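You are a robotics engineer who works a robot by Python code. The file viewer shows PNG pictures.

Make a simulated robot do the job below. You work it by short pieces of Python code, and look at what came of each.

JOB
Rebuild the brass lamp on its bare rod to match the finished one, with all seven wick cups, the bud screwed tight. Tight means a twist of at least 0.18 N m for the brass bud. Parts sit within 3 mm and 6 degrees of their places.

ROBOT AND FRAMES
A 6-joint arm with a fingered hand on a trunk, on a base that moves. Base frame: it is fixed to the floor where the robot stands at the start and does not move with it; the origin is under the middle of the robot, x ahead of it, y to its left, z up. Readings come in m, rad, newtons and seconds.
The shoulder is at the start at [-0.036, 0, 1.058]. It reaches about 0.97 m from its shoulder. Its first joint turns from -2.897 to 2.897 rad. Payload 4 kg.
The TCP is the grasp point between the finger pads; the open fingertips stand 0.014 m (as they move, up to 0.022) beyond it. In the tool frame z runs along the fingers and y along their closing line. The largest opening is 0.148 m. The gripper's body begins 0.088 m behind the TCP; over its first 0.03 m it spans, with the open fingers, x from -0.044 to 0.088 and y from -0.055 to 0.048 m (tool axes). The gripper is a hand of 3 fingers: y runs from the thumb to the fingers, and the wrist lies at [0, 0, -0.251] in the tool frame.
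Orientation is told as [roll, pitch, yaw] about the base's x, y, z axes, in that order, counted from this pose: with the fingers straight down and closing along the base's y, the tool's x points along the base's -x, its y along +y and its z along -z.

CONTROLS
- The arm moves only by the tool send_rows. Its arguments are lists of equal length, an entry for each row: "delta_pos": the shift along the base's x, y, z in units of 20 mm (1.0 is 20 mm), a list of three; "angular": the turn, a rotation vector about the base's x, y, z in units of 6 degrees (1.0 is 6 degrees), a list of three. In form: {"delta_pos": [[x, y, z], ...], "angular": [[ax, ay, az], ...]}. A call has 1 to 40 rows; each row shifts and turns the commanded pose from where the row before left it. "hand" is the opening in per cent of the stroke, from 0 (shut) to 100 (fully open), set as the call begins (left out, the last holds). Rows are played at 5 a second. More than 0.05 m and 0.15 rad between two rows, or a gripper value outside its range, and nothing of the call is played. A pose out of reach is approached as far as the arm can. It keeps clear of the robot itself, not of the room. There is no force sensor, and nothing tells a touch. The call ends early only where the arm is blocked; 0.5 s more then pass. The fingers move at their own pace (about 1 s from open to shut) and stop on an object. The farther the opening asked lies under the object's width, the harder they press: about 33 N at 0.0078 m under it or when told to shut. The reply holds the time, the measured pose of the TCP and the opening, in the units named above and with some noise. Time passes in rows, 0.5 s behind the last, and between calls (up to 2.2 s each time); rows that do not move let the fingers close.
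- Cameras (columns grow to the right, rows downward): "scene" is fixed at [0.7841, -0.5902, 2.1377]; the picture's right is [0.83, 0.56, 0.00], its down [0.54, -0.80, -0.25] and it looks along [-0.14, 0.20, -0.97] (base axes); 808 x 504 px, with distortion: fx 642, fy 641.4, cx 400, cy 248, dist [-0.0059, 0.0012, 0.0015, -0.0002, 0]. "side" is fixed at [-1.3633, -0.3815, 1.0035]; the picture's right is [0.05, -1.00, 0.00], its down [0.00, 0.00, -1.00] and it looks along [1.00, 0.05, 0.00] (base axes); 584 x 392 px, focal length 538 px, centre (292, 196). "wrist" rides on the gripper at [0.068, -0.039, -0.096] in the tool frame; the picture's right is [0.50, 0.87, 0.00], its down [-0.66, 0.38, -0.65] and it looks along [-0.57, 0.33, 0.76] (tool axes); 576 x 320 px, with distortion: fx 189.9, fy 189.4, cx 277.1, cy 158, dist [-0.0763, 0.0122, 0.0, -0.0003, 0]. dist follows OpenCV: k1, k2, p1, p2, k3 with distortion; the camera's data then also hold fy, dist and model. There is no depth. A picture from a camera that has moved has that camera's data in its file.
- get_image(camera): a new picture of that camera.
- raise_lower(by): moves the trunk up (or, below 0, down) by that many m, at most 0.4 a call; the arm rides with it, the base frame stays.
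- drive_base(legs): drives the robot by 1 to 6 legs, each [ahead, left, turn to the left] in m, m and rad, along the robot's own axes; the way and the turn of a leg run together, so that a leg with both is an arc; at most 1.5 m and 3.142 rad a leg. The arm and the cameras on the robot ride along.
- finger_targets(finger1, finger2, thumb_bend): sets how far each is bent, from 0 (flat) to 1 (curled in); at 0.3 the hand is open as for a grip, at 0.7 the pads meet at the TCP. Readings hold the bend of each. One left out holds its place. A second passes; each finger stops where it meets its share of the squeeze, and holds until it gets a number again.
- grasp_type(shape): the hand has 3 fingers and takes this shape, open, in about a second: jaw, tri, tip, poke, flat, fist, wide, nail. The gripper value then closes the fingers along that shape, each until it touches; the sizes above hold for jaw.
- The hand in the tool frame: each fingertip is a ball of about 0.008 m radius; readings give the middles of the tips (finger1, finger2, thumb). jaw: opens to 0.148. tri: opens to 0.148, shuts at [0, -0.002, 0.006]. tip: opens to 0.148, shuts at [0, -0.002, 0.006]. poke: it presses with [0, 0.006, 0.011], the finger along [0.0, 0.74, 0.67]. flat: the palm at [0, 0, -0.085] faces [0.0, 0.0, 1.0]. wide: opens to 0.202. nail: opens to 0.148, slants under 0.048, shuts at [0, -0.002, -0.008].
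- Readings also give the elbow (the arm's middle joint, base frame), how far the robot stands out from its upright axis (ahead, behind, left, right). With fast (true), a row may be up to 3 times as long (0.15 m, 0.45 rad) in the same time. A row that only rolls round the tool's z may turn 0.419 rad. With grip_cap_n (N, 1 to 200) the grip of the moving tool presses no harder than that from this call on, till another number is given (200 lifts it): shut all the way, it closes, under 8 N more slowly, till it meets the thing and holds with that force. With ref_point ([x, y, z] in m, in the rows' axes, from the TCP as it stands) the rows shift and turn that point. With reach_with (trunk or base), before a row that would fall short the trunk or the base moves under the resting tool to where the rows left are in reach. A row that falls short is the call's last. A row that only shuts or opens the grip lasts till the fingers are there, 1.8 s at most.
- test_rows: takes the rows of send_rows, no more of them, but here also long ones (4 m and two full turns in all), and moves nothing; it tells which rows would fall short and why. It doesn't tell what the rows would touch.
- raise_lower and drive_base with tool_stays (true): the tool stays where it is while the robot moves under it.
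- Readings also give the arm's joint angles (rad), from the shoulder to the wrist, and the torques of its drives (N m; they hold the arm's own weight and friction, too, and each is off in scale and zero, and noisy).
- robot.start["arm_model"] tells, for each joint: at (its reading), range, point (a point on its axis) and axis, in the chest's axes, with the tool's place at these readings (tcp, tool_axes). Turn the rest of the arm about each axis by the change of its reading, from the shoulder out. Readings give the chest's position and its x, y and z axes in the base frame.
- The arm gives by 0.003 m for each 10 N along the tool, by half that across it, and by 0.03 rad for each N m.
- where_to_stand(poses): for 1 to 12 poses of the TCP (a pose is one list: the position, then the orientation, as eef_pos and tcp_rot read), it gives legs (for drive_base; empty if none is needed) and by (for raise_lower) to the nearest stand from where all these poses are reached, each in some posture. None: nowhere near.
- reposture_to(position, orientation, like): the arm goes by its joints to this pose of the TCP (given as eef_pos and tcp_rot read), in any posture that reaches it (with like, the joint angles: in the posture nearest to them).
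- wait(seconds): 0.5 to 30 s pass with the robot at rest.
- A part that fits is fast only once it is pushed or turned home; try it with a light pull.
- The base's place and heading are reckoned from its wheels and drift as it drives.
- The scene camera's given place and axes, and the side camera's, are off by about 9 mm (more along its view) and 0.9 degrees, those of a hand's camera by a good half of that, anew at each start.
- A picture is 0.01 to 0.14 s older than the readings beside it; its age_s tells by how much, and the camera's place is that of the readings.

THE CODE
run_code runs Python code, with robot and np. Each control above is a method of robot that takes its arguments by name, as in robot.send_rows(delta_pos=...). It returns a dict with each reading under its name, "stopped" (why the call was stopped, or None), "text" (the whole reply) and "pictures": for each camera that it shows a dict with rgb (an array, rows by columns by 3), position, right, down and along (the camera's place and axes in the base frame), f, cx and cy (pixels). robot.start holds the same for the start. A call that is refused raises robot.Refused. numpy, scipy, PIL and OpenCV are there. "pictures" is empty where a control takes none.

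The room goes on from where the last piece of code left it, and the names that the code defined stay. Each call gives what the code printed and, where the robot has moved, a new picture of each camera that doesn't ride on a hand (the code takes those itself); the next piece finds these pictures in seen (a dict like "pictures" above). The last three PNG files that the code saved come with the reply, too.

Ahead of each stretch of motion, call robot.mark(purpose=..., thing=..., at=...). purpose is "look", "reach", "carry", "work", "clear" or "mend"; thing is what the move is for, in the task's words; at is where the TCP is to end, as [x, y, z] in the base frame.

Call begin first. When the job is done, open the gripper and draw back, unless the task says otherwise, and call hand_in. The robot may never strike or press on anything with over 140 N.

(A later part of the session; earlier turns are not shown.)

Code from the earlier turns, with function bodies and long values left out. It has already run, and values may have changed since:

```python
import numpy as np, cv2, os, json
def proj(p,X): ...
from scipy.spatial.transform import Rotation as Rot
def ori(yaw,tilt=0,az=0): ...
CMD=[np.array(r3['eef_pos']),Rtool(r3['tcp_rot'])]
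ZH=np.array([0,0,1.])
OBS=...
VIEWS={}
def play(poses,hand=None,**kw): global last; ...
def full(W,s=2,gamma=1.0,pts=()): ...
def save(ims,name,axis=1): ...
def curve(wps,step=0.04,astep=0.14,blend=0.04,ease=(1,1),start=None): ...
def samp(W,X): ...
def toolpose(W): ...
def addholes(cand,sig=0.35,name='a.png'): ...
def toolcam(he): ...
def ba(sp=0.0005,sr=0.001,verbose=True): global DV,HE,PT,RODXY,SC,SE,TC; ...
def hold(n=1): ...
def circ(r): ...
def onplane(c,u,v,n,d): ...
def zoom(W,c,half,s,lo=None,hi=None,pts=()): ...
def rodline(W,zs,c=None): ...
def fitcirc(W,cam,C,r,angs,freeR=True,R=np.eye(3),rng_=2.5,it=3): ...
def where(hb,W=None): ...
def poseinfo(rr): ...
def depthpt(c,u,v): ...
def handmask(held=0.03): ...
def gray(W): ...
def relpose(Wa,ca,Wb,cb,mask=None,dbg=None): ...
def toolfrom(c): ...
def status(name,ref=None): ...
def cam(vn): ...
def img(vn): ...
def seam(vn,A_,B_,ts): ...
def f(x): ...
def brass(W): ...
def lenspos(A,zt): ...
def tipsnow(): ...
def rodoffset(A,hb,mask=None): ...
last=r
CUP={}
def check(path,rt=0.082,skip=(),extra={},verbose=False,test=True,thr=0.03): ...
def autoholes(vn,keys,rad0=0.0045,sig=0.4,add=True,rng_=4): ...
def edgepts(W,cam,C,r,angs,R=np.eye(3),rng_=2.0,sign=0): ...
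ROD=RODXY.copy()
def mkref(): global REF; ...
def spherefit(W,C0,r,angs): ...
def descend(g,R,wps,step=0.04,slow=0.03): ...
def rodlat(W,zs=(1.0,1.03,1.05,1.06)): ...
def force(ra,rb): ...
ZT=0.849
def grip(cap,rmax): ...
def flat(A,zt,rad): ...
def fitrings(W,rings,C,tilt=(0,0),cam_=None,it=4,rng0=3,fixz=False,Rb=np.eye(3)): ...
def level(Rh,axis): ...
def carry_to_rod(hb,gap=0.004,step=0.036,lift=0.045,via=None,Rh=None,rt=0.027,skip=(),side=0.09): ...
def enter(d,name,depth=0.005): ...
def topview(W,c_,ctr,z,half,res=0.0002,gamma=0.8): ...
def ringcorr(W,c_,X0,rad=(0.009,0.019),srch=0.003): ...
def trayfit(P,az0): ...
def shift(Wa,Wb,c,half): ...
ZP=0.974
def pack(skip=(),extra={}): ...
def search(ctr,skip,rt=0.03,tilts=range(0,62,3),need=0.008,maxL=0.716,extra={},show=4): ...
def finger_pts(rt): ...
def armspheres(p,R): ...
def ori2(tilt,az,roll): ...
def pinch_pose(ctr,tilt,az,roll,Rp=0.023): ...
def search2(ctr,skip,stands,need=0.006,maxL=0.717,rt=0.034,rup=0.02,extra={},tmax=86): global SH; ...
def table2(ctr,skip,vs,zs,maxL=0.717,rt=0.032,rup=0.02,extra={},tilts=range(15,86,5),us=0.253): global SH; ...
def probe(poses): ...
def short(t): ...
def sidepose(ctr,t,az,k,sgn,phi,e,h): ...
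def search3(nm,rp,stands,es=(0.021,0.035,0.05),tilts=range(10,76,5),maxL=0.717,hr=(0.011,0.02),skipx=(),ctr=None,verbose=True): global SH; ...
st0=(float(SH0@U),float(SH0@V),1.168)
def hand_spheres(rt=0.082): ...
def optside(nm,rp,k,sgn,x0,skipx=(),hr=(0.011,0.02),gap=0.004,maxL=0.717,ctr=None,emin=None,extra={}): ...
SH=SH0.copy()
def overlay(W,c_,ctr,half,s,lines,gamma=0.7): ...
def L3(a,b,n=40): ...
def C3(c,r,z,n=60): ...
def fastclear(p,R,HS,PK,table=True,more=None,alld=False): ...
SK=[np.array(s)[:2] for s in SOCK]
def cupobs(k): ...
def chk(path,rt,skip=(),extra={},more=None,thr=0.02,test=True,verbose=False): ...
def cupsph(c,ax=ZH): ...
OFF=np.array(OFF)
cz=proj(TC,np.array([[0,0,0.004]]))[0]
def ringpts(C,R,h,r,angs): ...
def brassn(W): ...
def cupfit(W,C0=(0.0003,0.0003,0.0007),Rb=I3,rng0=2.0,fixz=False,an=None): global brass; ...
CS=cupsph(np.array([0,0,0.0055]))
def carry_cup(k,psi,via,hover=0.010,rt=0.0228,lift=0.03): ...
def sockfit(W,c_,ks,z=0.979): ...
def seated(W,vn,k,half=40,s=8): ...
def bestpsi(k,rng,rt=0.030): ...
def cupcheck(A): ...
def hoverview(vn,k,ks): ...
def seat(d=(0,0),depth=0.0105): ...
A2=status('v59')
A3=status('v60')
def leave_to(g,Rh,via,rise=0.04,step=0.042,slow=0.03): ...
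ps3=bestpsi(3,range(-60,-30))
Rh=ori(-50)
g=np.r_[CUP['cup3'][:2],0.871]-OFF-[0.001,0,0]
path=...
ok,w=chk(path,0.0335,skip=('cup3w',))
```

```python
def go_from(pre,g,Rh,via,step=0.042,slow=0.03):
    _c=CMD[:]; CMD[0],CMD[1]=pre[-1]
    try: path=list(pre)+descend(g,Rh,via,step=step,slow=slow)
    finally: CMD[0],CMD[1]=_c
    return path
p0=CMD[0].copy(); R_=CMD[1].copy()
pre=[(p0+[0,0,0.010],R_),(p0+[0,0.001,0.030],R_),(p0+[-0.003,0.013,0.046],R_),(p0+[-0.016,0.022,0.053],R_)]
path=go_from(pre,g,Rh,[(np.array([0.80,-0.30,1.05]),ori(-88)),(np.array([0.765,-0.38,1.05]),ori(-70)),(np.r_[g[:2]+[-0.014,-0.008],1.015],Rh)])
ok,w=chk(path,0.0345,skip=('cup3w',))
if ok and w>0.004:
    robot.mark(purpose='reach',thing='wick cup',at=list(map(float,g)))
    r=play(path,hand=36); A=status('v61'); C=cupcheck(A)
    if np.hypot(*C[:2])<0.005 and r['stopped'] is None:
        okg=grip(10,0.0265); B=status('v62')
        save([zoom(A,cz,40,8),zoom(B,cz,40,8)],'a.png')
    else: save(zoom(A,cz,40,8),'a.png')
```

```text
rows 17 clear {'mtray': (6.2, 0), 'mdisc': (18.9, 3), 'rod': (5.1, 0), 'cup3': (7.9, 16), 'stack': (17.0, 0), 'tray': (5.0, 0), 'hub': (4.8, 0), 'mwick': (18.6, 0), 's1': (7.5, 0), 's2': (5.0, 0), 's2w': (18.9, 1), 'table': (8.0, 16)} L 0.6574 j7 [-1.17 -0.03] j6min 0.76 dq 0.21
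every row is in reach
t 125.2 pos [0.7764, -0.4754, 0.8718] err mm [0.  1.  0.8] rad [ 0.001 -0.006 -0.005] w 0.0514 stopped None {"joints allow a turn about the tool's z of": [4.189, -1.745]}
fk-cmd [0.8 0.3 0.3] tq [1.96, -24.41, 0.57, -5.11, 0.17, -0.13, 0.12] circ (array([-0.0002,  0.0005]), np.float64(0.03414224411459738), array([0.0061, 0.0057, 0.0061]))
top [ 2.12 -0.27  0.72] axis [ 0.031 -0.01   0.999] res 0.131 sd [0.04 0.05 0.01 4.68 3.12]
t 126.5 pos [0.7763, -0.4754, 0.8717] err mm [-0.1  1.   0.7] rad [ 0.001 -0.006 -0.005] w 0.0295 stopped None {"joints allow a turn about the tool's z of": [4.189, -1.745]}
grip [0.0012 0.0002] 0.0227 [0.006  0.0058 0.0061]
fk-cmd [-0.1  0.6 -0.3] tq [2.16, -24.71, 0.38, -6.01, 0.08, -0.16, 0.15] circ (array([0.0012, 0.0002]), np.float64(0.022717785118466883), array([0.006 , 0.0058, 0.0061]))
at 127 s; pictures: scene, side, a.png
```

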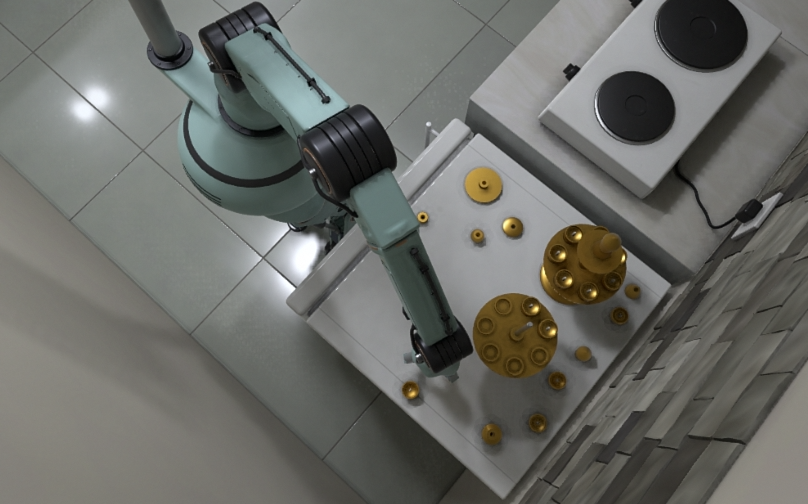

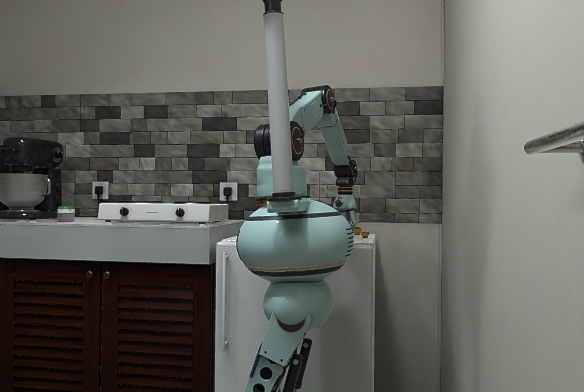

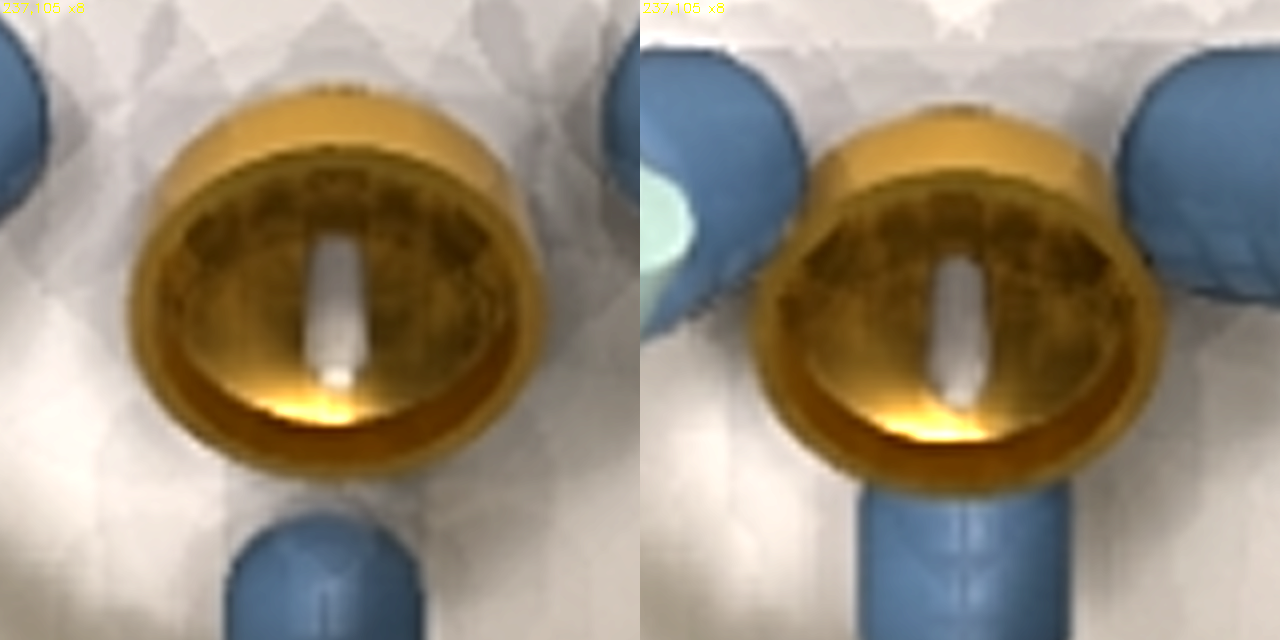

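```python
for k in ('cup3','cup3w'): OBS.pop(k,None)
Rh=ori(ps3)
def carry_cup(k,psi,via,hover=0.010,rt=0.0228,lift=0.03,d=(0,0),out=0.0):
    Rh=ori(psi); g=CMD[0].copy(); tgt=np.r_[SK[k]+d,ZP+0.022+hover]-OFF; o=np.r_[SK[k]-ROD[:2],0]/0.056*out
    path=[(g+[0,0,0.007],CMD[1])]
    path+=curve([(g+[0,0,lift],CMD[1])]+via+[(tgt+[0,0,0.016]+o,Rh)],step=0.036,blend=[0.02]+[0.035]*len(via),start=path[0])
    path+=[(tgt+[0,0,0.006],Rh),(tgt,Rh)]
    ok,w=chk(path,rt,more=CS,skip=('table',)); return path,ok and w>0.004,tgt
path,ok,tgt=carry_cup(3,ps3,[(np.array([0.755,-0.475,0.95]),ori(-50)),(np.array([0.757,-0.44,1.025]),ori(-47)),(np.array([0.79,-0.345,1.032]),Rh)],lift=0.03,d=(-0.0007,0),out=0.004)
if ok:
    robot.mark(purpose='carry',thing='wick cup',at=list(map(float,tgt-[0,0,0.01])))
    r=play(path); A,d=hoverview('v63',3,(4,5))
```

```text
rows 13 clear {'rod': (6.9, 11), 'tray': (5.0, 12), 'hub': (13.6, 12), 's2': (10.1, 12)} L 0.6187 j7 [-1.17 -1.03] j6min 0.77 dq 0.1
every row is in reach
t 129.6 pos [0.8304, -0.3388, 1.0053] err mm [ 0.6  1.8 -0.7] rad [-0.002 -0.001 -0.001] w 0.0302 stopped None {"joints allow a turn about the tool's z of": [4.014, -1.92]}
fk-cmd [ 0.2  1.  -0.3] tq [1.88, -24.69, 0.53, -6.65, 0.04, -0.22, 0.2] circ (array([ 0.0002, -0.0003]), np.float64(0.022186687158066667), array([0.0058, 0.0051, 0.0061]))
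rings [[-1.2, -1.0], [5.1, 2.1]]
foot-socket [0.3 0.1] 0.9847 by cmd [-1.1 -0.1]
at 130 s; pictures: scene, side, a.png
```

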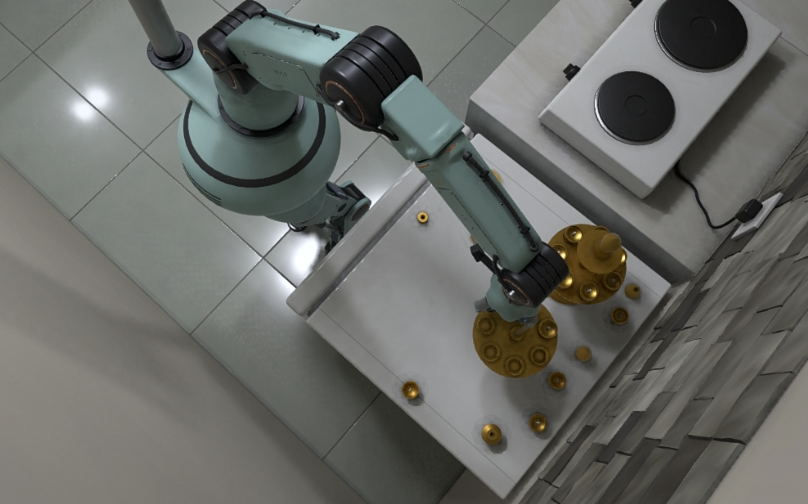

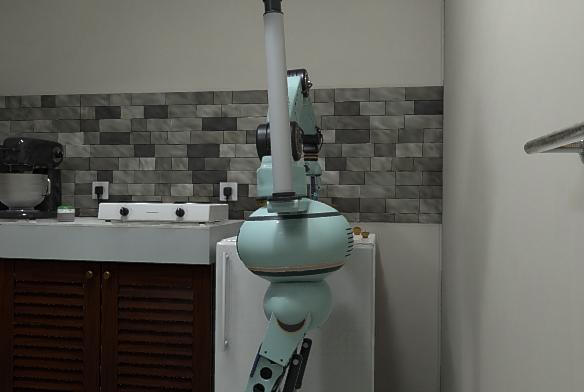

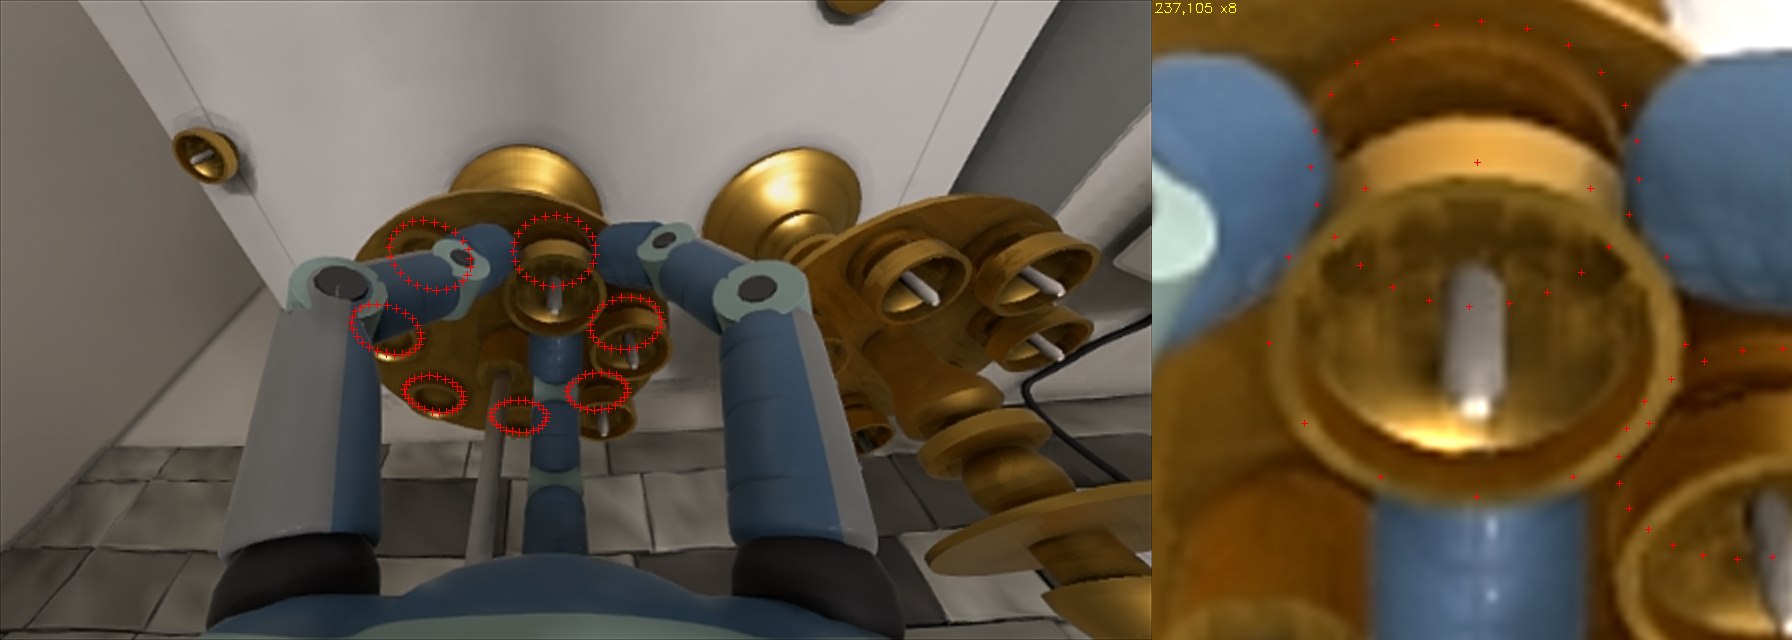

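```python
F=seat((-0.0010,-0.0003),0.0105); A2=status('v64')
if F[2]<5:
    robot.mark(purpose='clear',thing='wick cup',at=list(map(float,CMD[0]+[0,0,0.04])))
    r=play(hold(),hand=30); A3=status('v65'); OBS.update(cupobs(3))
    save([zoom(A2,cz,40,8),zoom(A3,cz,40,8),seated(A3,'v65',3)],'a.png')
    ps4=bestpsi(4,range(-5,25)); bestpsi(4,range(-125,-95))
else: save(zoom(A2,cz,40,8),'a.png')
```

```text
t 130.6 pos [0.8296, -0.3397, 0.9965] err mm [0.8 1.2 1. ] rad [-0.002 -0.001 -0.001] w 0.0302 stopped None {"joints allow a turn about the tool's z of": [4.014, -1.92]}
force [ 0.5 -0.1 -0.3] circ (array([ 0.0002, -0.0003]), np.float64(0.022186687158066667), array([0.0058, 0.0051, 0.0061]))
fk-cmd [ 0.4  0.4 -0.1] tq [2.29, -25.01, 0.42, -6.35, 0.1, -0.13, 0.17] circ (array([ 0.0002, -0.0003]), np.float64(0.022186687158066667), array([0.0058, 0.0051, 0.0061]))
t 131.6 pos [0.8294, -0.3397, 0.997] err mm [0.6 1.2 1.5] rad [-0.002 -0.001 -0.001] w 0.0448 stopped None {"joints allow a turn about the tool's z of": [4.014, -1.92]}
fk-cmd [0.6 0.6 1.1] tq [1.79, -23.79, 0.6, -6.22, 0.03, -0.09, 0.21] circ (array([-0.0003,  0.0003]), np.float64(0.029817017155616212), array([0.0061, 0.0067, 0.0061]))
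socket 4 ((np.float64(0.00514249144903006), 'hub'), 8)
socket 4 ((np.float64(0.005141742331691077), 'hub'), -112)
at 132 s; pictures: scene, side, a.png
```

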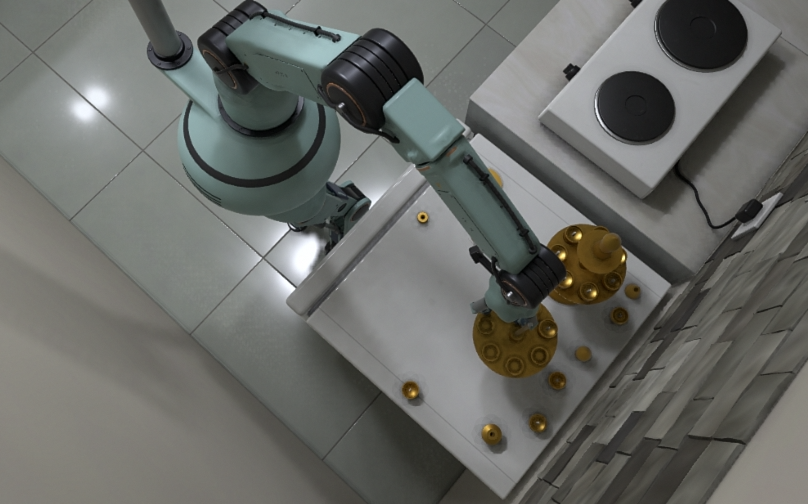

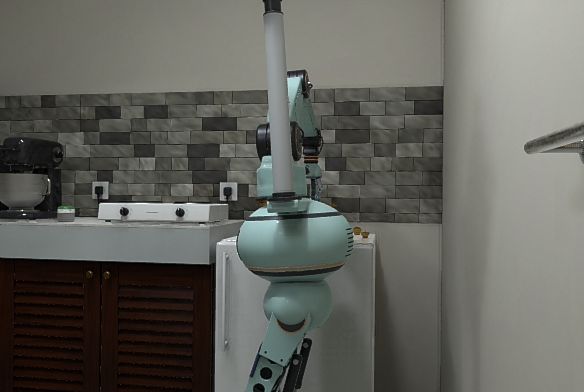

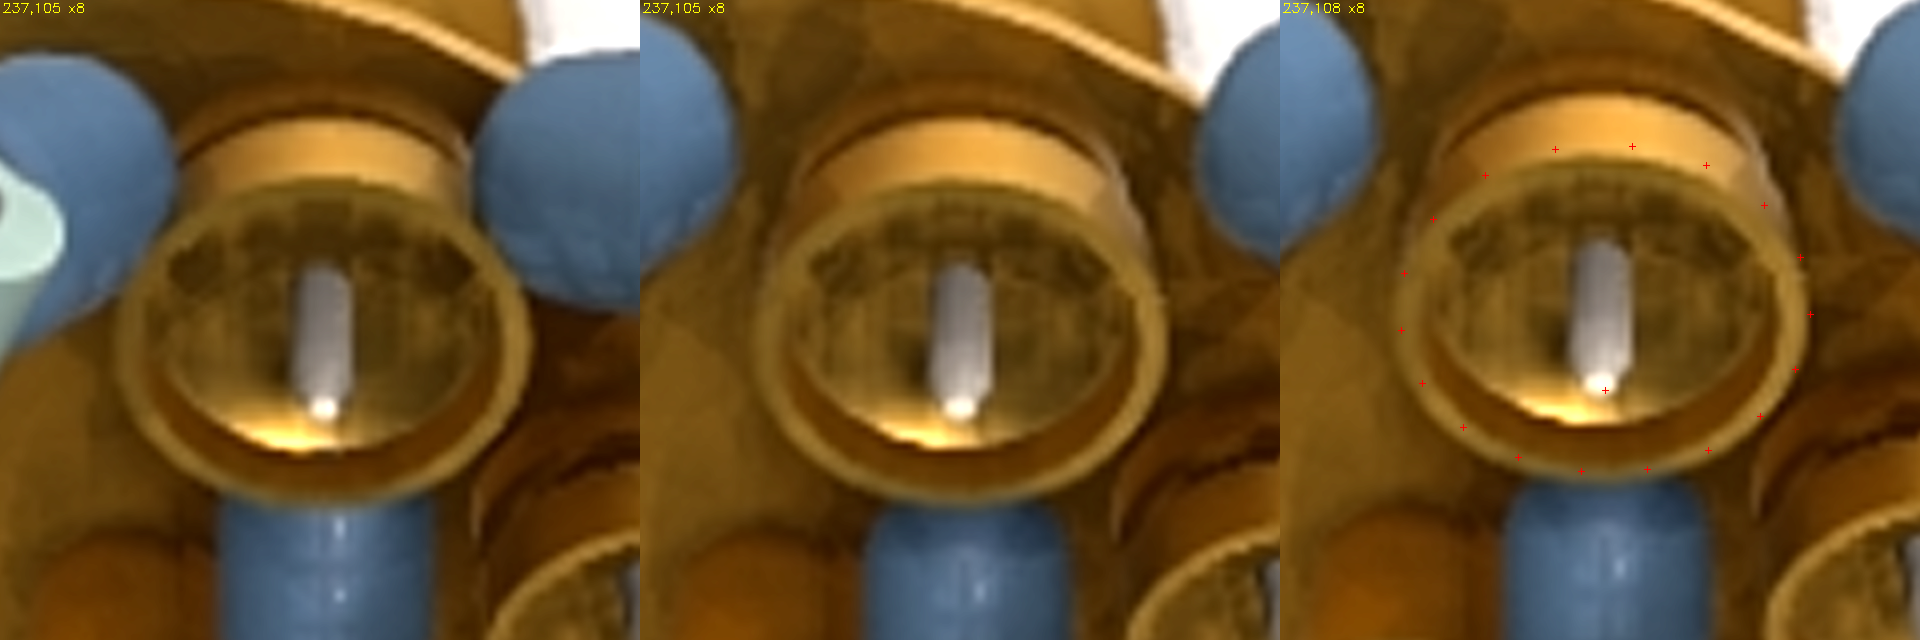

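```python
def exit_rows(k,turn=0):
    p0=CMD[0].copy(); R_=CMD[1].copy(); o=np.r_[SK[k]-ROD[:2],0]/0.056; t=np.cross(ZH,o)
    return [(p0+[0,0,0.010],R_),(p0+o*0.001+[0,0,0.030],R_),(p0+o*0.013+t*0.002+[0,0,0.044],R_),(p0+o*0.03+t*0.012+[0,0,0.05],R_)]
Rh=ori(0); g=np.r_[CUP['cup4'][:2],0.871]-OFF-[0.0005,0,0]
path=go_from(exit_rows(3),g,Rh,[(np.array([0.76,-0.36,1.048]),ori(-33)),(np.array([0.755,-0.47,1.03]),ori(-15)),(np.r_[g[:2]+[-0.004,0.01],0.97],Rh)])
ok,w=chk(path,0.0345,skip=('cup4w',))
if ok and w>0.004:
    robot.mark(purpose='reach',thing='wick cup',at=list(map(float,g)))
    r=play(path,hand=36); A=status('v66'); C=cupcheck(A)
    if np.hypot(*C[:2])<0.005 and r['stopped'] is None:
        okg=grip(10,0.0265); B=status('v67')
        save([zoom(A,cz,40,8),zoom(B,cz,40,8)],'a.png')
    else: save(zoom(A,cz,40,8),'a.png')
```

```text
rows 17 clear {'rod': (6.4, 0), 'cup4': (8.4, 16), 'stack': (16.8, 0), 'tray': (5.0, 0), 'hub': (4.5, 0), 's2': (6.5, 0), 's2w': (19.8, 0), 's3': (7.2, 0), 'table': (8.0, 16)} L 0.6312 j7 [-2.15 -1.03] j6min 0.86 dq 0.19
every row is in reach
t 135.4 pos [0.773, -0.5587, 0.8692] err mm [ 0.3 -0.3 -1.8] rad [-0.002  0.     0.   ] w 0.0538 stopped None {"joints allow a turn about the tool's z of": [5.061, -0.873]}
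fk-cmd [ 0.8 -0.5 -1.2] tq [2.32, -26.82, 0.4, -5.66, 0.06, -0.15, 0.19] circ (array([-0.0002, -0.0002]), np.float64(0.03436012553582083), array([0.0058, 0.0055, 0.0066]))
top [1.63 3.4  0.7 ] axis [ 0.001 -0.006  1.   ] res 0.099 sd [0.03 0.04 0.01 4.61 3.98]
t 137.0 pos [0.7728, -0.5587, 0.869] err mm [ 0.1 -0.3 -2. ] rad [-0.002  0.     0.   ] w 0.0298 stopped None {"joints allow a turn about the tool's z of": [5.061, -0.873]}
grip [0.001  0.0013] 0.0224 [0.0047 0.0044 0.0051]
fk-cmd [ 0.8 -0.6 -1.5] tq [1.74, -26.44, 0.42, -6.15, 0.1, -0.1, 0.11] circ (array([0.001 , 0.0013]), np.float64(0.02241430407269332), array([0.0047, 0.0044, 0.0051]))
at 137 s; pictures: scene, side, a.png
```

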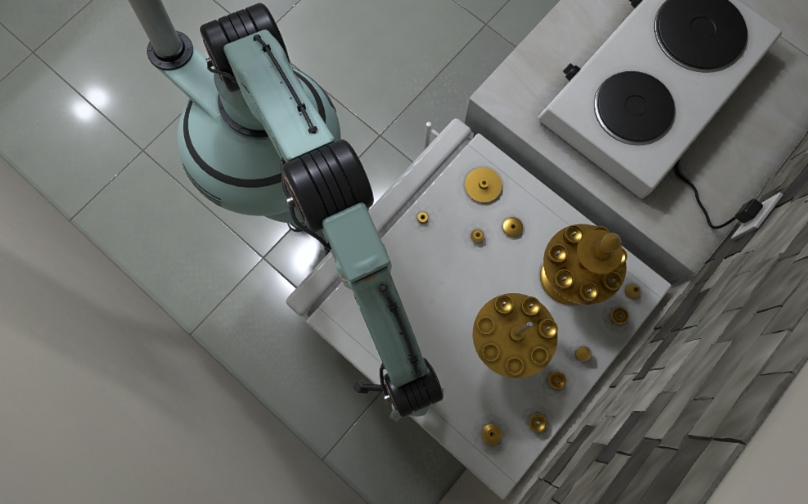

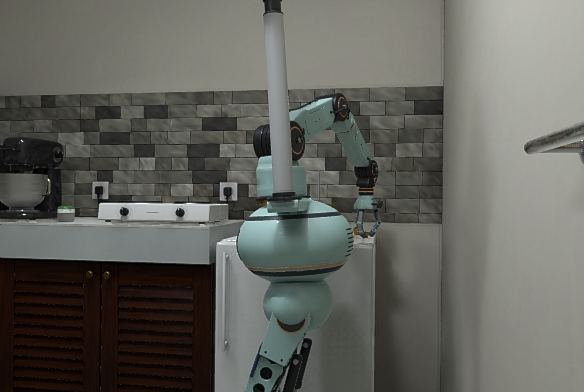

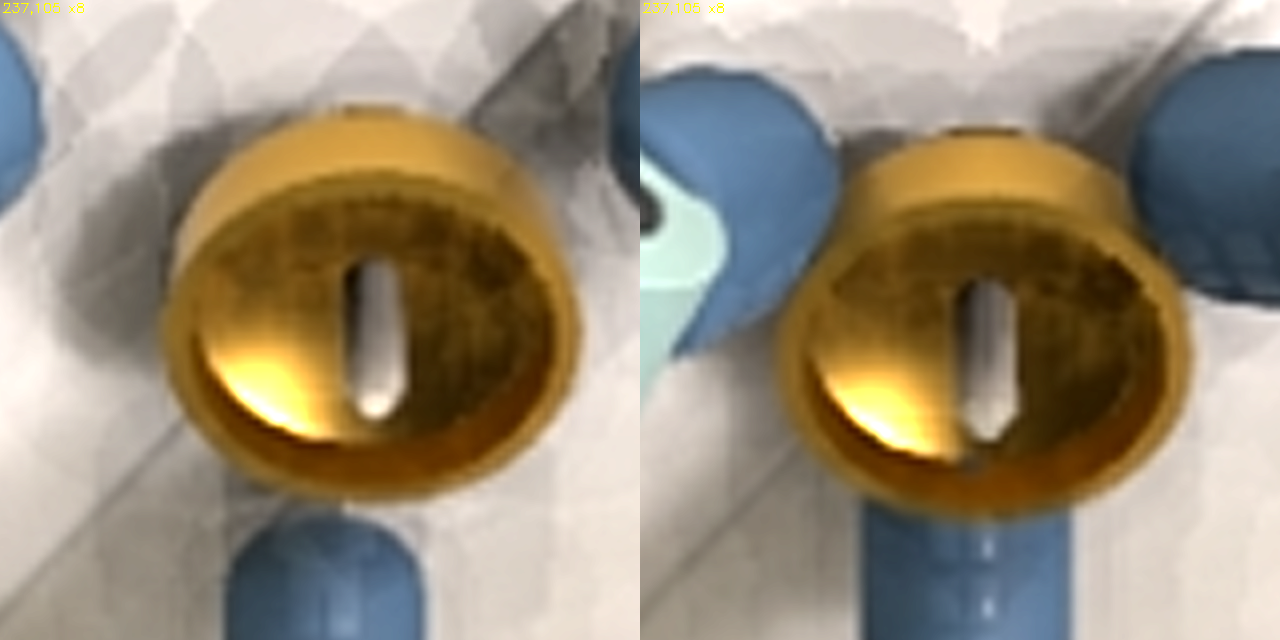

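```python
for k in ('cup4','cup4w'): OBS.pop(k,None)
Rh=ori(ps4); dd=-(Rh@np.array([0.0005,0.0013,0]))[:2]+[-0.0005,0]
path,ok,tgt=carry_cup(4,ps4,[(np.array([0.775,-0.535,0.97]),ori(3)),(np.array([0.785,-0.47,1.03]),ori(6)),(np.array([0.80,-0.40,1.03]),Rh)],lift=0.03,d=dd,out=0.004)
if ok:
    robot.mark(purpose='carry',thing='wick cup',at=list(map(float,tgt-[0,0,0.01])))
    r=play(path); A,d=hoverview('v68',4,(5,))
```

```text
rows 12 clear {'rod': (5.9, 10), 'tray': (5.0, 11), 'hub': (13.0, 11), 's3': (11.0, 11)} L 0.6311 j7 [-2.16 -2.  ] j6min 0.87 dq 0.06
every row is in reach
t 139.8 pos [0.8226, -0.3883, 1.0038] err mm [ 1.   1.3 -2.2] rad [-0.002 -0.    -0.001] w 0.0298 stopped None {"joints allow a turn about the tool's z of": [4.887, -0.873]}
fk-cmd [ 0.6  1.1 -0.5] tq [1.7, -25.29, 0.55, -6.37, 0.1, -0.14, 0.21] circ (array([0.0015, 0.0016]), np.float64(0.022730364101898402), array([0.0054, 0.0044, 0.0051]))
rings [[1.2, 2.3]]
foot-socket [-1.6  0. ] 0.9839 by cmd [-1.5  0.2]
at 140 s; pictures: scene, side, a.png
```

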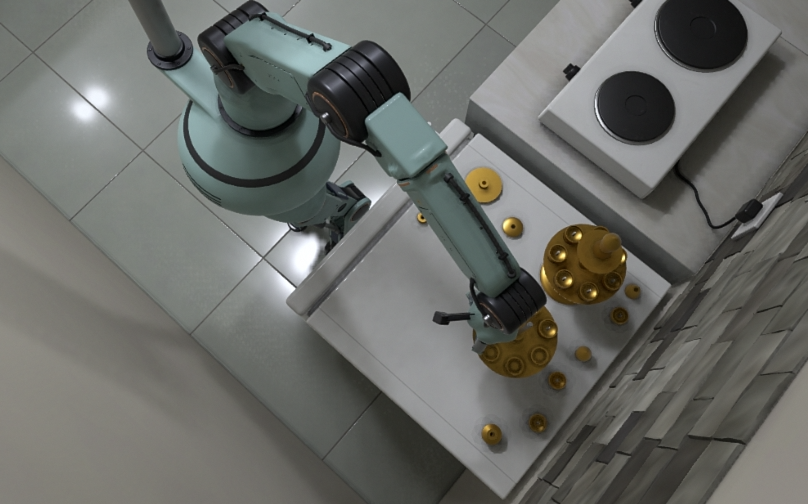

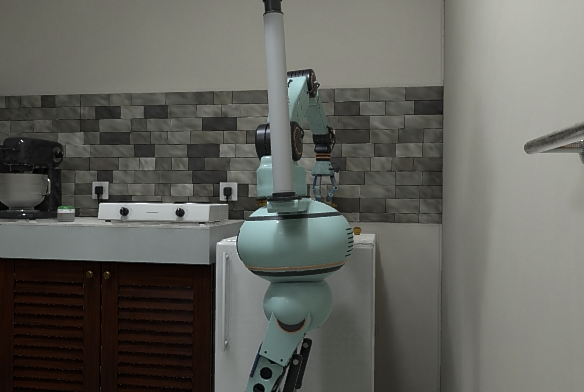

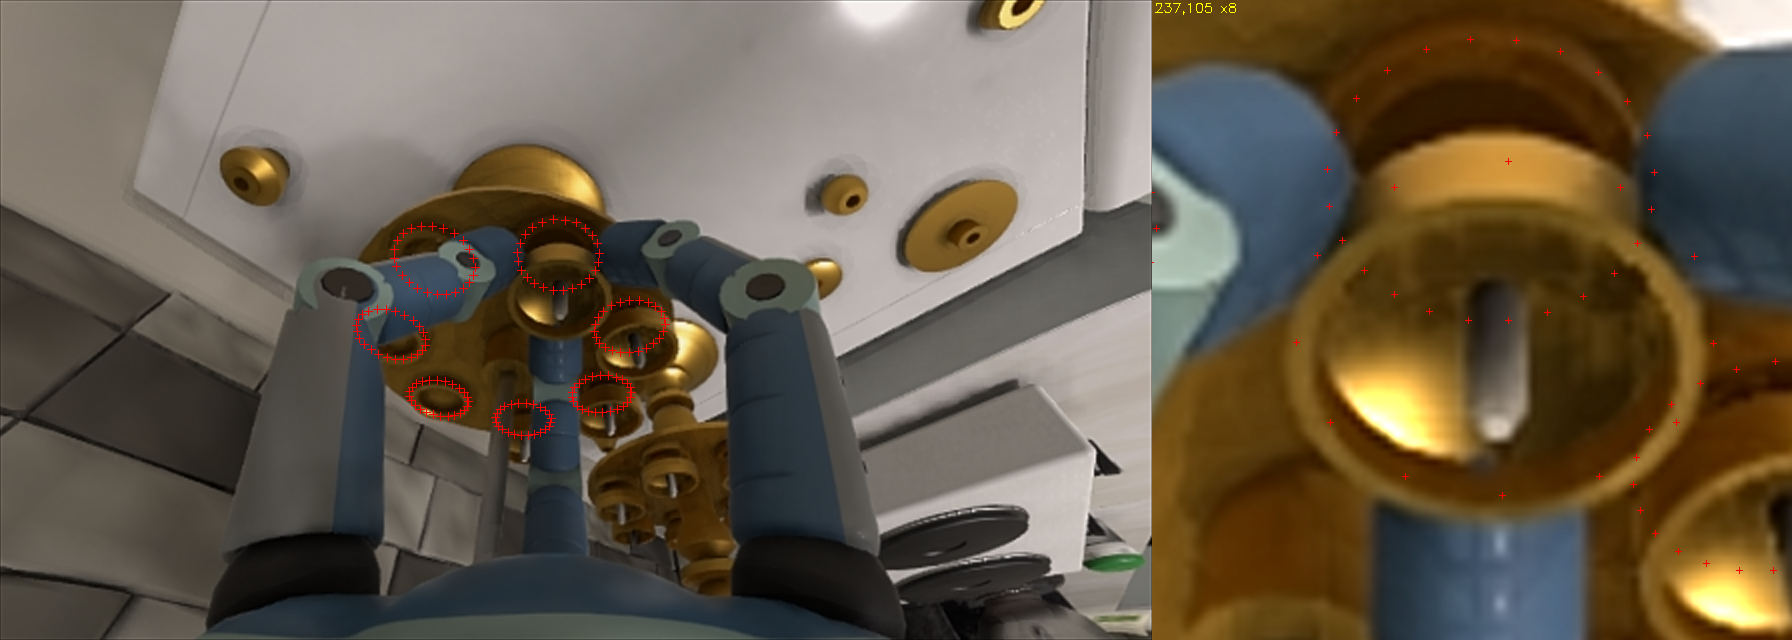

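```python
F=seat((0.0003,-0.0007),0.0115); A2=status('v69')
if F[2]<5:
    robot.mark(purpose='clear',thing='wick cup',at=list(map(float,CMD[0]+[0,0,0.04])))
    r=play(hold(),hand=30); A3=status('v70'); OBS.update(cupobs(4))
    save([zoom(A2,cz,40,8),zoom(A3,cz,40,8),seated(A3,'v70',4)],'a.png')
else: save(zoom(A2,cz,40,8),'a.png')
```

```text
t 140.8 pos [0.8229, -0.3892, 0.9946] err mm [1.  1.1 0.1] rad [-0.002 -0.    -0.001] w 0.0298 stopped None {"joints allow a turn about the tool's z of": [4.887, -0.873]}
force [-0.2  0.1  0.3] circ (array([0.0015, 0.0016]), np.float64(0.022730364101898402), array([0.0054, 0.0044, 0.0051]))
fk-cmd [ 0.8  1.  -0.4] tq [1.74, -24.53, 0.54, -6.89, 0.1, -0.13, 0.21] circ (array([0.0015, 0.0016]), np.float64(0.022730364101898402), array([0.0054, 0.0044, 0.0051]))
t 141.8 pos [0.823, -0.3892, 0.9949] err mm [1.1 1.1 0.4] rad [-0.002 -0.    -0.001] w 0.0451 stopped None {"joints allow a turn about the tool's z of": [4.887, -0.873]}
fk-cmd [ 1.1  1.  -0. ] tq [1.39, -24.12, 0.61, -6.6, 0.05, -0.09, 0.17] circ (array([ 0.0001, -0.0005]), np.float64(0.030229969082567976), array([0.0058, 0.0062, 0.0052]))
at 142 s; pictures: scene, side, a.png
```

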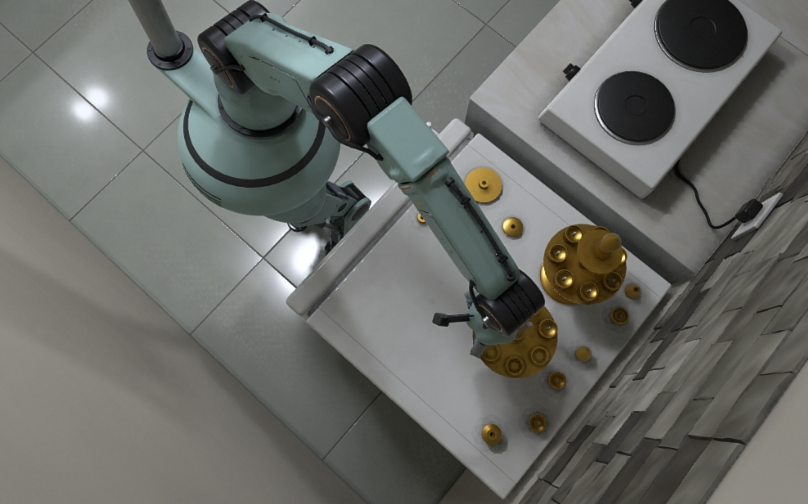

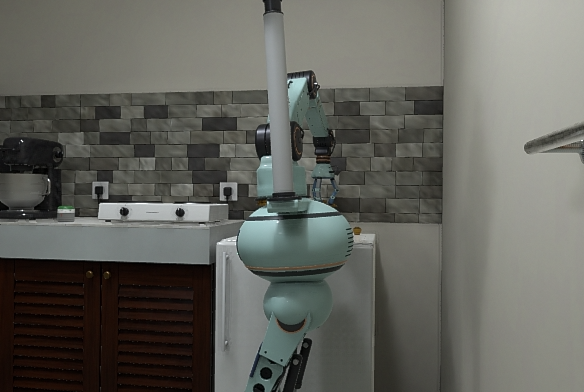

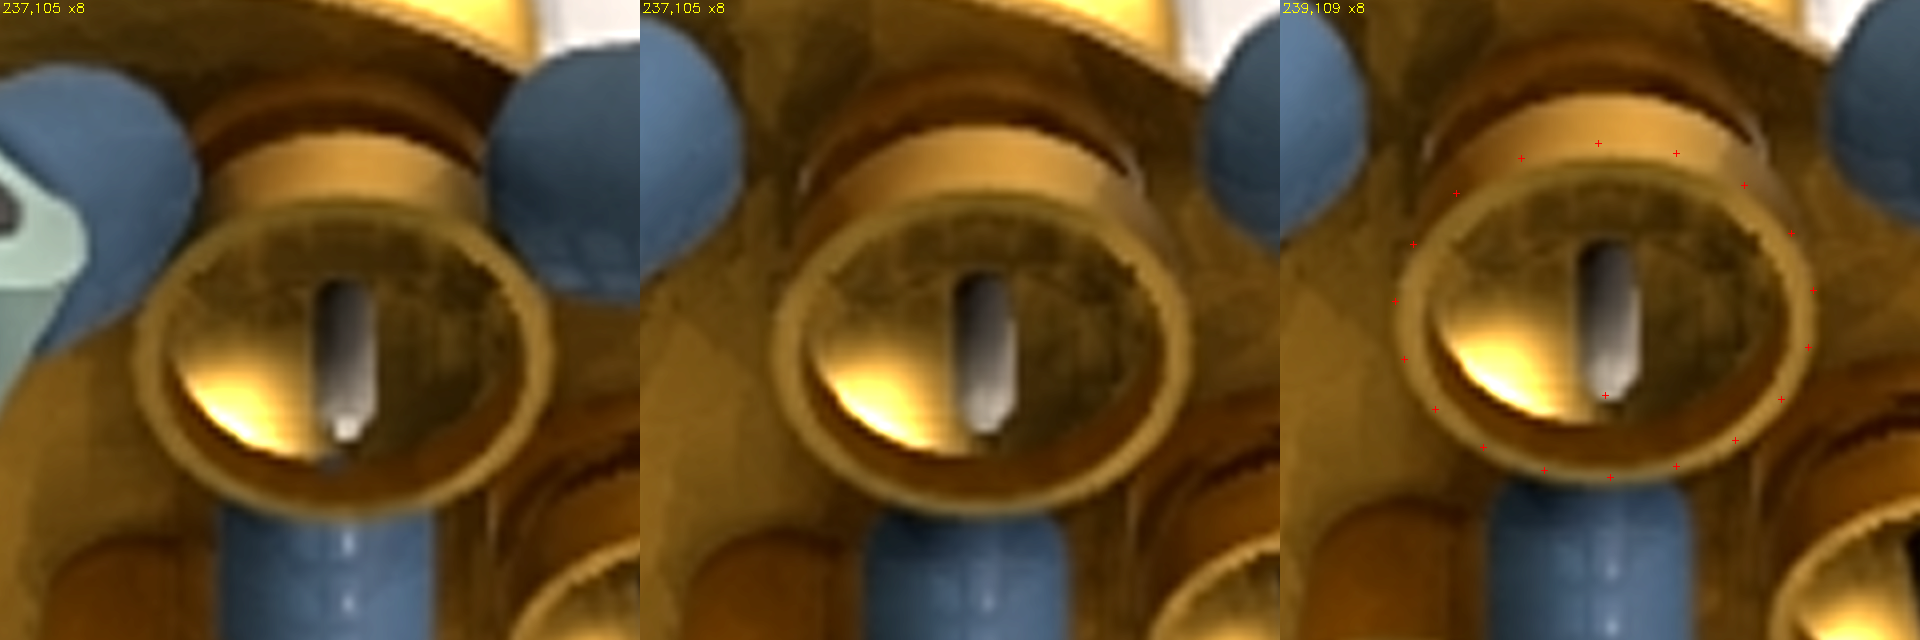

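```python
def sidehs(k,rk,rin=0.008): return hand_spheres([rk if i==k else rin for i in range(3)])
def placescan(ks,t,phi,extra,h=0.0165,e=0.0265,sgns=(1,-1)):
    PK=pack(('tray',),extra)
    for sgn in sgns:
        for k in range(3):
            HS=sidehs(k,0.056); best=[]
            for az in range(-100,111,5):
                p,R,d=sidepose(SK[ks],t,az,k,sgn,phi,e,h+ZP-ZT)
                c,n_,L,tb=fastclear(p,R,HS,PK)
                if L<0.714 and c>0.003: best.append((round(c*1e3,1),az,n_))
            if best: print('  S%d t%d sgn%d k%d'%(ks,t,sgn,k),sorted(best,reverse=True)[:2],'az range',best[0][1],best[-1][1],len(best))
for t in (30,45): placescan(0,t,0,{})
for t in (45,): placescan(6,t,0,cupobs(0))
for t in (30,41): placescan(5,t,0,{**cupobs(0),**cupobs(6)})
for k in range(3): optside('cup5',0.017,k,1,(33,15,0,30,16.5),hr=(0.015,0.018),emin=0.03)
for k in range(3): optside('cup5',0.017,k,-1,(33,5,0,30,16.5),hr=(0.015,0.018),emin=0.03)
```

```text
S6 t45 sgn1 k0 [(np.float64(14.3), 60, 'hub'), (np.float64(12.2), 55, 'hub')] az range 30 60 7
  S6 t45 sgn1 k1 [(np.float64(14.3), 60, 'hub'), (np.float64(12.2), 55, 'hub')] az range 30 60 7
  S6 t45 sgn1 k2 [(np.float64(14.3), 60, 'hub'), (np.float64(12.2), 55, 'hub')] az range 30 60 7
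  S6 t45 sgn-1 k0 [(np.float64(18.5), 80, 's0'), (np.float64(16.3), 75, 'hub')] az range 50 80 7
  S6 t45 sgn-1 k1 [(np.float64(18.5), 80, 's0'), (np.float64(16.3), 75, 'hub')] az range 50 80 7
  S6 t45 sgn-1 k2 [(np.float64(18.5), 80, 's0'), (np.float64(16.3), 75, 'hub')] az range 50 80 7
  S5 t30 sgn1 k0 [(np.float64(6.2), -10, 's4'), (np.float64(4.9), -15, 'hub')] az range -20 -5 4
  S5 t30 sgn1 k1 [(np.float64(6.2), -10, 's4'), (np.float64(4.9), -15, 'hub')] az range -20 -5 4
  S5 t30 sgn1 k2 [(np.float64(6.2), -10, 's4'), (np.float64(4.9), -15, 'hub')] az range -20 -5 4
  S5 t41 sgn1 k0 [(np.float64(5.3), -15, 's4'), (np.float64(3.6), -20, 'hub')] az range -20 -15 2
  S5 t41 sgn1 k1 [(np.float64(5.3), -15, 's4'), (np.float64(3.6), -20, 'hub')] az range -20 -15 2
  S5 t41 sgn1 k2 [(np.float64(5.3), -15, 's4'), (np.float64(3.6), -20, 'hub')] az range -20 -15 2
cup5 k 0 sgn 1 clear -2.4 vase L 0.7170 tb 5.4 hin 18.0 hout 15.0 pen 0.0 [36.  12.6 -4.4 37.  16.3]
cup5 k 1 sgn 1 clear -2.4 vase L 0.7170 tb 5.4 hin 18.0 hout 15.0 pen 0.0 [36.  12.6 -4.4 37.  16.3]
cup5 k 2 sgn 1 clear -2.4 vase L 0.7170 tb 5.4 hin 18.0 hout 15.0 pen 0.0 [36.  12.6 -4.4 37.  16.3]
cup5 k 0 sgn -1 clear -1.1 tray L 0.7169 tb 6.5 hin 17.9 hout 15.0 pen 0.0 [25.4 21.5 -6.5 30.  16.4]
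cup5 k 1 sgn -1 clear -4.6 tray L 0.7170 tb 1.9 hin 15.1 hout 15.2 pen 0.0 [36.7 38.5  0.1 30.5 15.1]
cup5 k 2 sgn -1 clear -1.1 tray L 0.7169 tb 6.5 hin 17.9 hout 15.0 pen 0.0 [25.4 21.5 -6.5 30.  16.4]
at 142 s; pictures: none, as the robot has not moved
```

```python
PK=pack(('tray',))
for t in (10,15,20,25,30,35,40,45,50,55,60):
    out=[]
    for sgn in (1,-1):
        best=None
        for k in range(3):
            HS=sidehs(k,0.055)
            for az in range(-110,121,3):
                p,R,d=sidepose(SK[0],t,az,k,sgn,0,0.025,0.0165+ZP-ZT)
                if np.linalg.norm(p-R[:,2]*0.251-SH)>0.717: continue
                c,n_,L,tb=fastclear(p,R,HS,PK)
                if best is None or c>best[0]: best=(round(c,4),n_,az,k,round(L,4))
        out.append((sgn,best))
    print(t,[(s,(float(b[0]),)+b[1:4]) if b else None for s,b in out])
print('cup5 tri')
PK=pack(('cup5','cup5w')); HS=hand_spheres(0.032)
for t in (20,23,26,29):
    best=None
    for az in range(-40,61,3):
        for yaw in range(-200,60,5):
            R=ori(yaw,t,az); p=np.r_[CUP['cup5'][:2],ZT+0.017]-R[:,2]*0.0055
            if np.linalg.norm(p-R[:,2]*0.251-SH)>0.717: break
            c,n_,L,tb=fastclear(p,R,HS,PK)
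            if best is None or c>best[0]: best=(c,n_,az,yaw,L,tb)
    print(t,best)
_=search3('cup5',0.017,[st0],es=(0.028,0.04,0.05),hr=(0.013,0.02))
table2(np.r_[CUP['cup5'][:2],ZT+0.016],('cup5','cup5w'),st0[1],1.168,tilts=range(20,66,5))
```

```text
10 [(1, (-0.0012, 's1', 40, 0)), (-1, (0.0089, 's1', -62, 2))]
15 [(1, (0.002, 'rod', 49, 0)), (-1, (0.007, 'rod', -62, 0))]
20 [(1, (0.0005, 's1', 43, 2)), (-1, (0.0035, 'rod', -59, 0))]
25 [(1, (-0.0011, 'rod', 40, 0)), (-1, (-0.0001, 's1', -56, 0))]
30 [(1, (-0.0004, 'rod', 61, 2)), (-1, (-0.0003, 'rod', -83, 0))]
35 [(1, (-0.0001, 'rod', 61, 2)), (-1, (-0.0, 'rod', -83, 0))]
40 [(1, (0.0002, 'rod', 61, 2)), (-1, (-0.0055, 'rod', 76, 2))]
45 [(1, (0.0003, 'rod', 61, 2)), (-1, (-0.0056, 'rod', 70, 2))]
50 [(1, (-0.0005, 'hub', 61, 2)), (-1, (-0.0052, 'rod', 76, 0))]
55 [(1, (-0.0017, 'hub', 61, 0)), (-1, (-0.0026, 'rod', 76, 2))]
60 [(1, (-0.003, 'hub', 61, 2)), (-1, (-0.002, 'rod', 73, 0))]
cup5 tri
20 None
23 None
26 (np.float64(0.013819780387839136), 'tray', 5, 5, np.float64(0.7152148169999833), np.float64(-0.003648141219818983))
29 (np.float64(0.018753836919518718), 'tray', 14, 0, np.float64(0.7148557925224587), np.float64(-0.002659388968607228))
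cup5 (0.2529025265577934, -0.21732938218916847, 1.168) 19.5 ('vase', 45, 40, 0, -1, 0, 0.028, np.float64(0.0144), np.float64(0.715))
cup5 (0.2529025265577934, -0.21732938218916847, 1.168) 14.4 ('tray', 45, 40, 0, -1, 0, 0.04, np.float64(0.0144), np.float64(0.704))
cup5 (0.2529025265577934, -0.21732938218916847, 1.168) 12.6 ('tray', 45, 45, 0, -1, 0, 0.05, np.float64(0.0144), np.float64(0.708))
  -0.21732938218916847 1.168 30:12(az9 r240 vase) 35:17(az21 r0 vase) 40:18(az27 r0 vase) 45:16(az30 r120 vase) 50:11(az30 r0 vase) 55:8(az33 r120 vase) 60:2(az33 r120 vase) 65:-4(az30 r120 vase)
at 142 s; pictures: none, as the robot has not moved
```

```python
SK0=[s.copy() for s in SK]; SPIN=-48.3
def rotabout(p,deg,c=None):
    c=np.array(ROD[:2]) if c is None else c; a=np.radians(deg); M=np.array([[np.cos(a),-np.sin(a)],[np.sin(a),np.cos(a)]]); return c+M@(np.array(p[:2])-c)
SKn=[rotabout(s,SPIN) for s in SK0]
def cupobs2(ks,S): 
    o={}
    for k in ks: o.update({'s%d'%k:(S[k],0.0172,ZP,ZP+0.0215),'s%dw'%k:(S[k],0.003,ZP,ZP+0.031)})
    return o
def scan2(ks,t,sgn,present,S,phi=0):
    PK=pack(('tray',),cupobs2([1,2,3,4]+list(present),S)); res=[]
    HS=sidehs(0,0.055)
    for az in range(-130,131,3):
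        p,R,d=sidepose(S[ks],t,az,0,sgn,phi,0.025,0.0165+ZP-ZT)
        if np.linalg.norm(p-R[:,2]*0.251-SH)>0.716: continue
        c,n_,L,tb=fastclear(p,R,HS,PK); res.append((c,az,n_))
    pk=[r_ for i,r_ in enumerate(res) if r_[0]>0.003 and r_[0]>=max(x[0] for x in res[max(0,i-3):i+4])]
    print('S%d(az %.0f) t%d sgn%d with %s:'%(ks,np.degrees(np.arctan2(*(S[ks]-ROD[:2])[::-1])),t,sgn,present),[(round(float(c)*1e3,1),az,n_) for c,az,n_ in pk])
for ks,pres in ((0,()),(5,()),(6,())): scan2(ks,45,-1,pres,SKn)
for ks,pres in ((6,(0,)),(5,(0,)),(6,(5,)),(0,(5,)),(0,(6,)),(5,(6,))): scan2(ks,47,1,pres,SKn)
for ks,pres in ((0,(5,6)),(6,(0,5)),(5,(0,6))):
    for t in (28,41): scan2(ks,t,1,pres,SKn)
```

```text
S0(az -59) t45 sgn-1 with (): [(17.4, 80, 'hub')]
S5(az -162) t45 sgn-1 with (): [(18.2, 65, 's4')]
S6(az -110) t45 sgn-1 with (): [(37.9, 71, 'stack')]
S6(az -110) t47 sgn1 with (0,): [(18.2, 23, 's0')]
S5(az -162) t47 sgn1 with (0,): [(3.9, -64, 's4'), (18.6, 56, 's4')]
S6(az -110) t47 sgn1 with (5,): [(4.0, -13, 's5')]
S0(az -59) t47 sgn1 with (5,): [(13.5, 62, 'hub')]
S0(az -59) t47 sgn1 with (6,): [(4.2, 38, 's6')]
S5(az -162) t47 sgn1 with (6,): [(3.9, -64, 's4')]
S0(az -59) t28 sgn1 with (5, 6): [(5.9, 44, 'hub')]
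S0(az -59) t41 sgn1 with (5, 6): [(4.8, 41, 's6')]
S6(az -110) t28 sgn1 with (0, 5): [(6.1, -7, 'hub')]
S6(az -110) t41 sgn1 with (0, 5): [(4.5, -10, 's5')]
S5(az -162) t28 sgn1 with (0, 6): [(6.3, -58, 'hub')]
S5(az -162) t41 sgn1 with (0, 6): [(4.5, -64, 'hub')]
at 142 s; pictures: none, as the robot has not moved
```

```python
cr=np.array([0.8747,-0.3735]); p0=CMD[0].copy(); R_=CMD[1].copy()
def arcpose(deg): return (np.r_[rotabout(p0,deg,cr),p0[2]+0.0003],Rot.from_euler('z',np.radians(deg)).as_matrix()@R_)
path=[arcpose(a) for a in (-2.5,-7,-13,-20,-27,-34,-41,-46.5,-49.5,-50.8)]
sv={k:OBS.pop(k) for k in list(OBS) if k[0]=='s' and k[1].isdigit()}
ok,w=chk(path,0.0228,skip=('tray',)); OBS.update(sv)
robot.mark(purpose='work',thing='tray (turn its empty sockets into reach)',at=list(map(float,path[-1][0])))
if ok and w>0.004 and grip(18,0.0265):
    r0=last; r=play(path[:3]); print('force',force(r0,r),circ(r)); A=status('v71'); c_=cam('v71')
    ring=np.concatenate([C3(rotabout(SK0[j],-10.5),0.0158,0.979,24) for j in range(7)])
    save([full(A,2,pts=proj(c_,ring)),zoom(A,cz,40,8)],'a.png')
```

```text
rows 10 clear {'rod': (4.4, 9), 'stack': (16.7, 0), 'hub': (6.5, 9)} L 0.6179 j7 [-1.96 -1.04] j6min 1.0 dq 0.13
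every row is in reach
t 143.0 pos [0.823, -0.3892, 0.9947] err mm [1.1 1.1 0.2] rad [-0.002 -0.    -0.001] w 0.0296 stopped None {"joints allow a turn about the tool's z of": [4.887, -0.873]}
grip [0.0007 0.0017] 0.0218 [0.0041 0.0049 0.005 ]
t 144.0 pos [0.8197, -0.3777, 0.9941] err mm [ 0.2  0.3 -0.7] rad [-0.003 -0.001  0.001] w 0.0298 stopped None {"joints allow a turn about the tool's z of": [4.712, -1.222]}
force [ 0.1 -0.2 -0.4] (array([0.0004, 0.0015]), np.float64(0.021511119078258957), array([0.0057, 0.0049, 0.005 ]))
fk-cmd [ 1.1 -0.5 -0.5] tq [1.73, -24.59, 0.69, -6.55, 0.18, -0.09, 0.2] circ (array([0.0004, 0.0015]), np.float64(0.021511119078258957), array([0.0057, 0.0049, 0.005 ]))
at 144 s; pictures: scene, side, a.png
```

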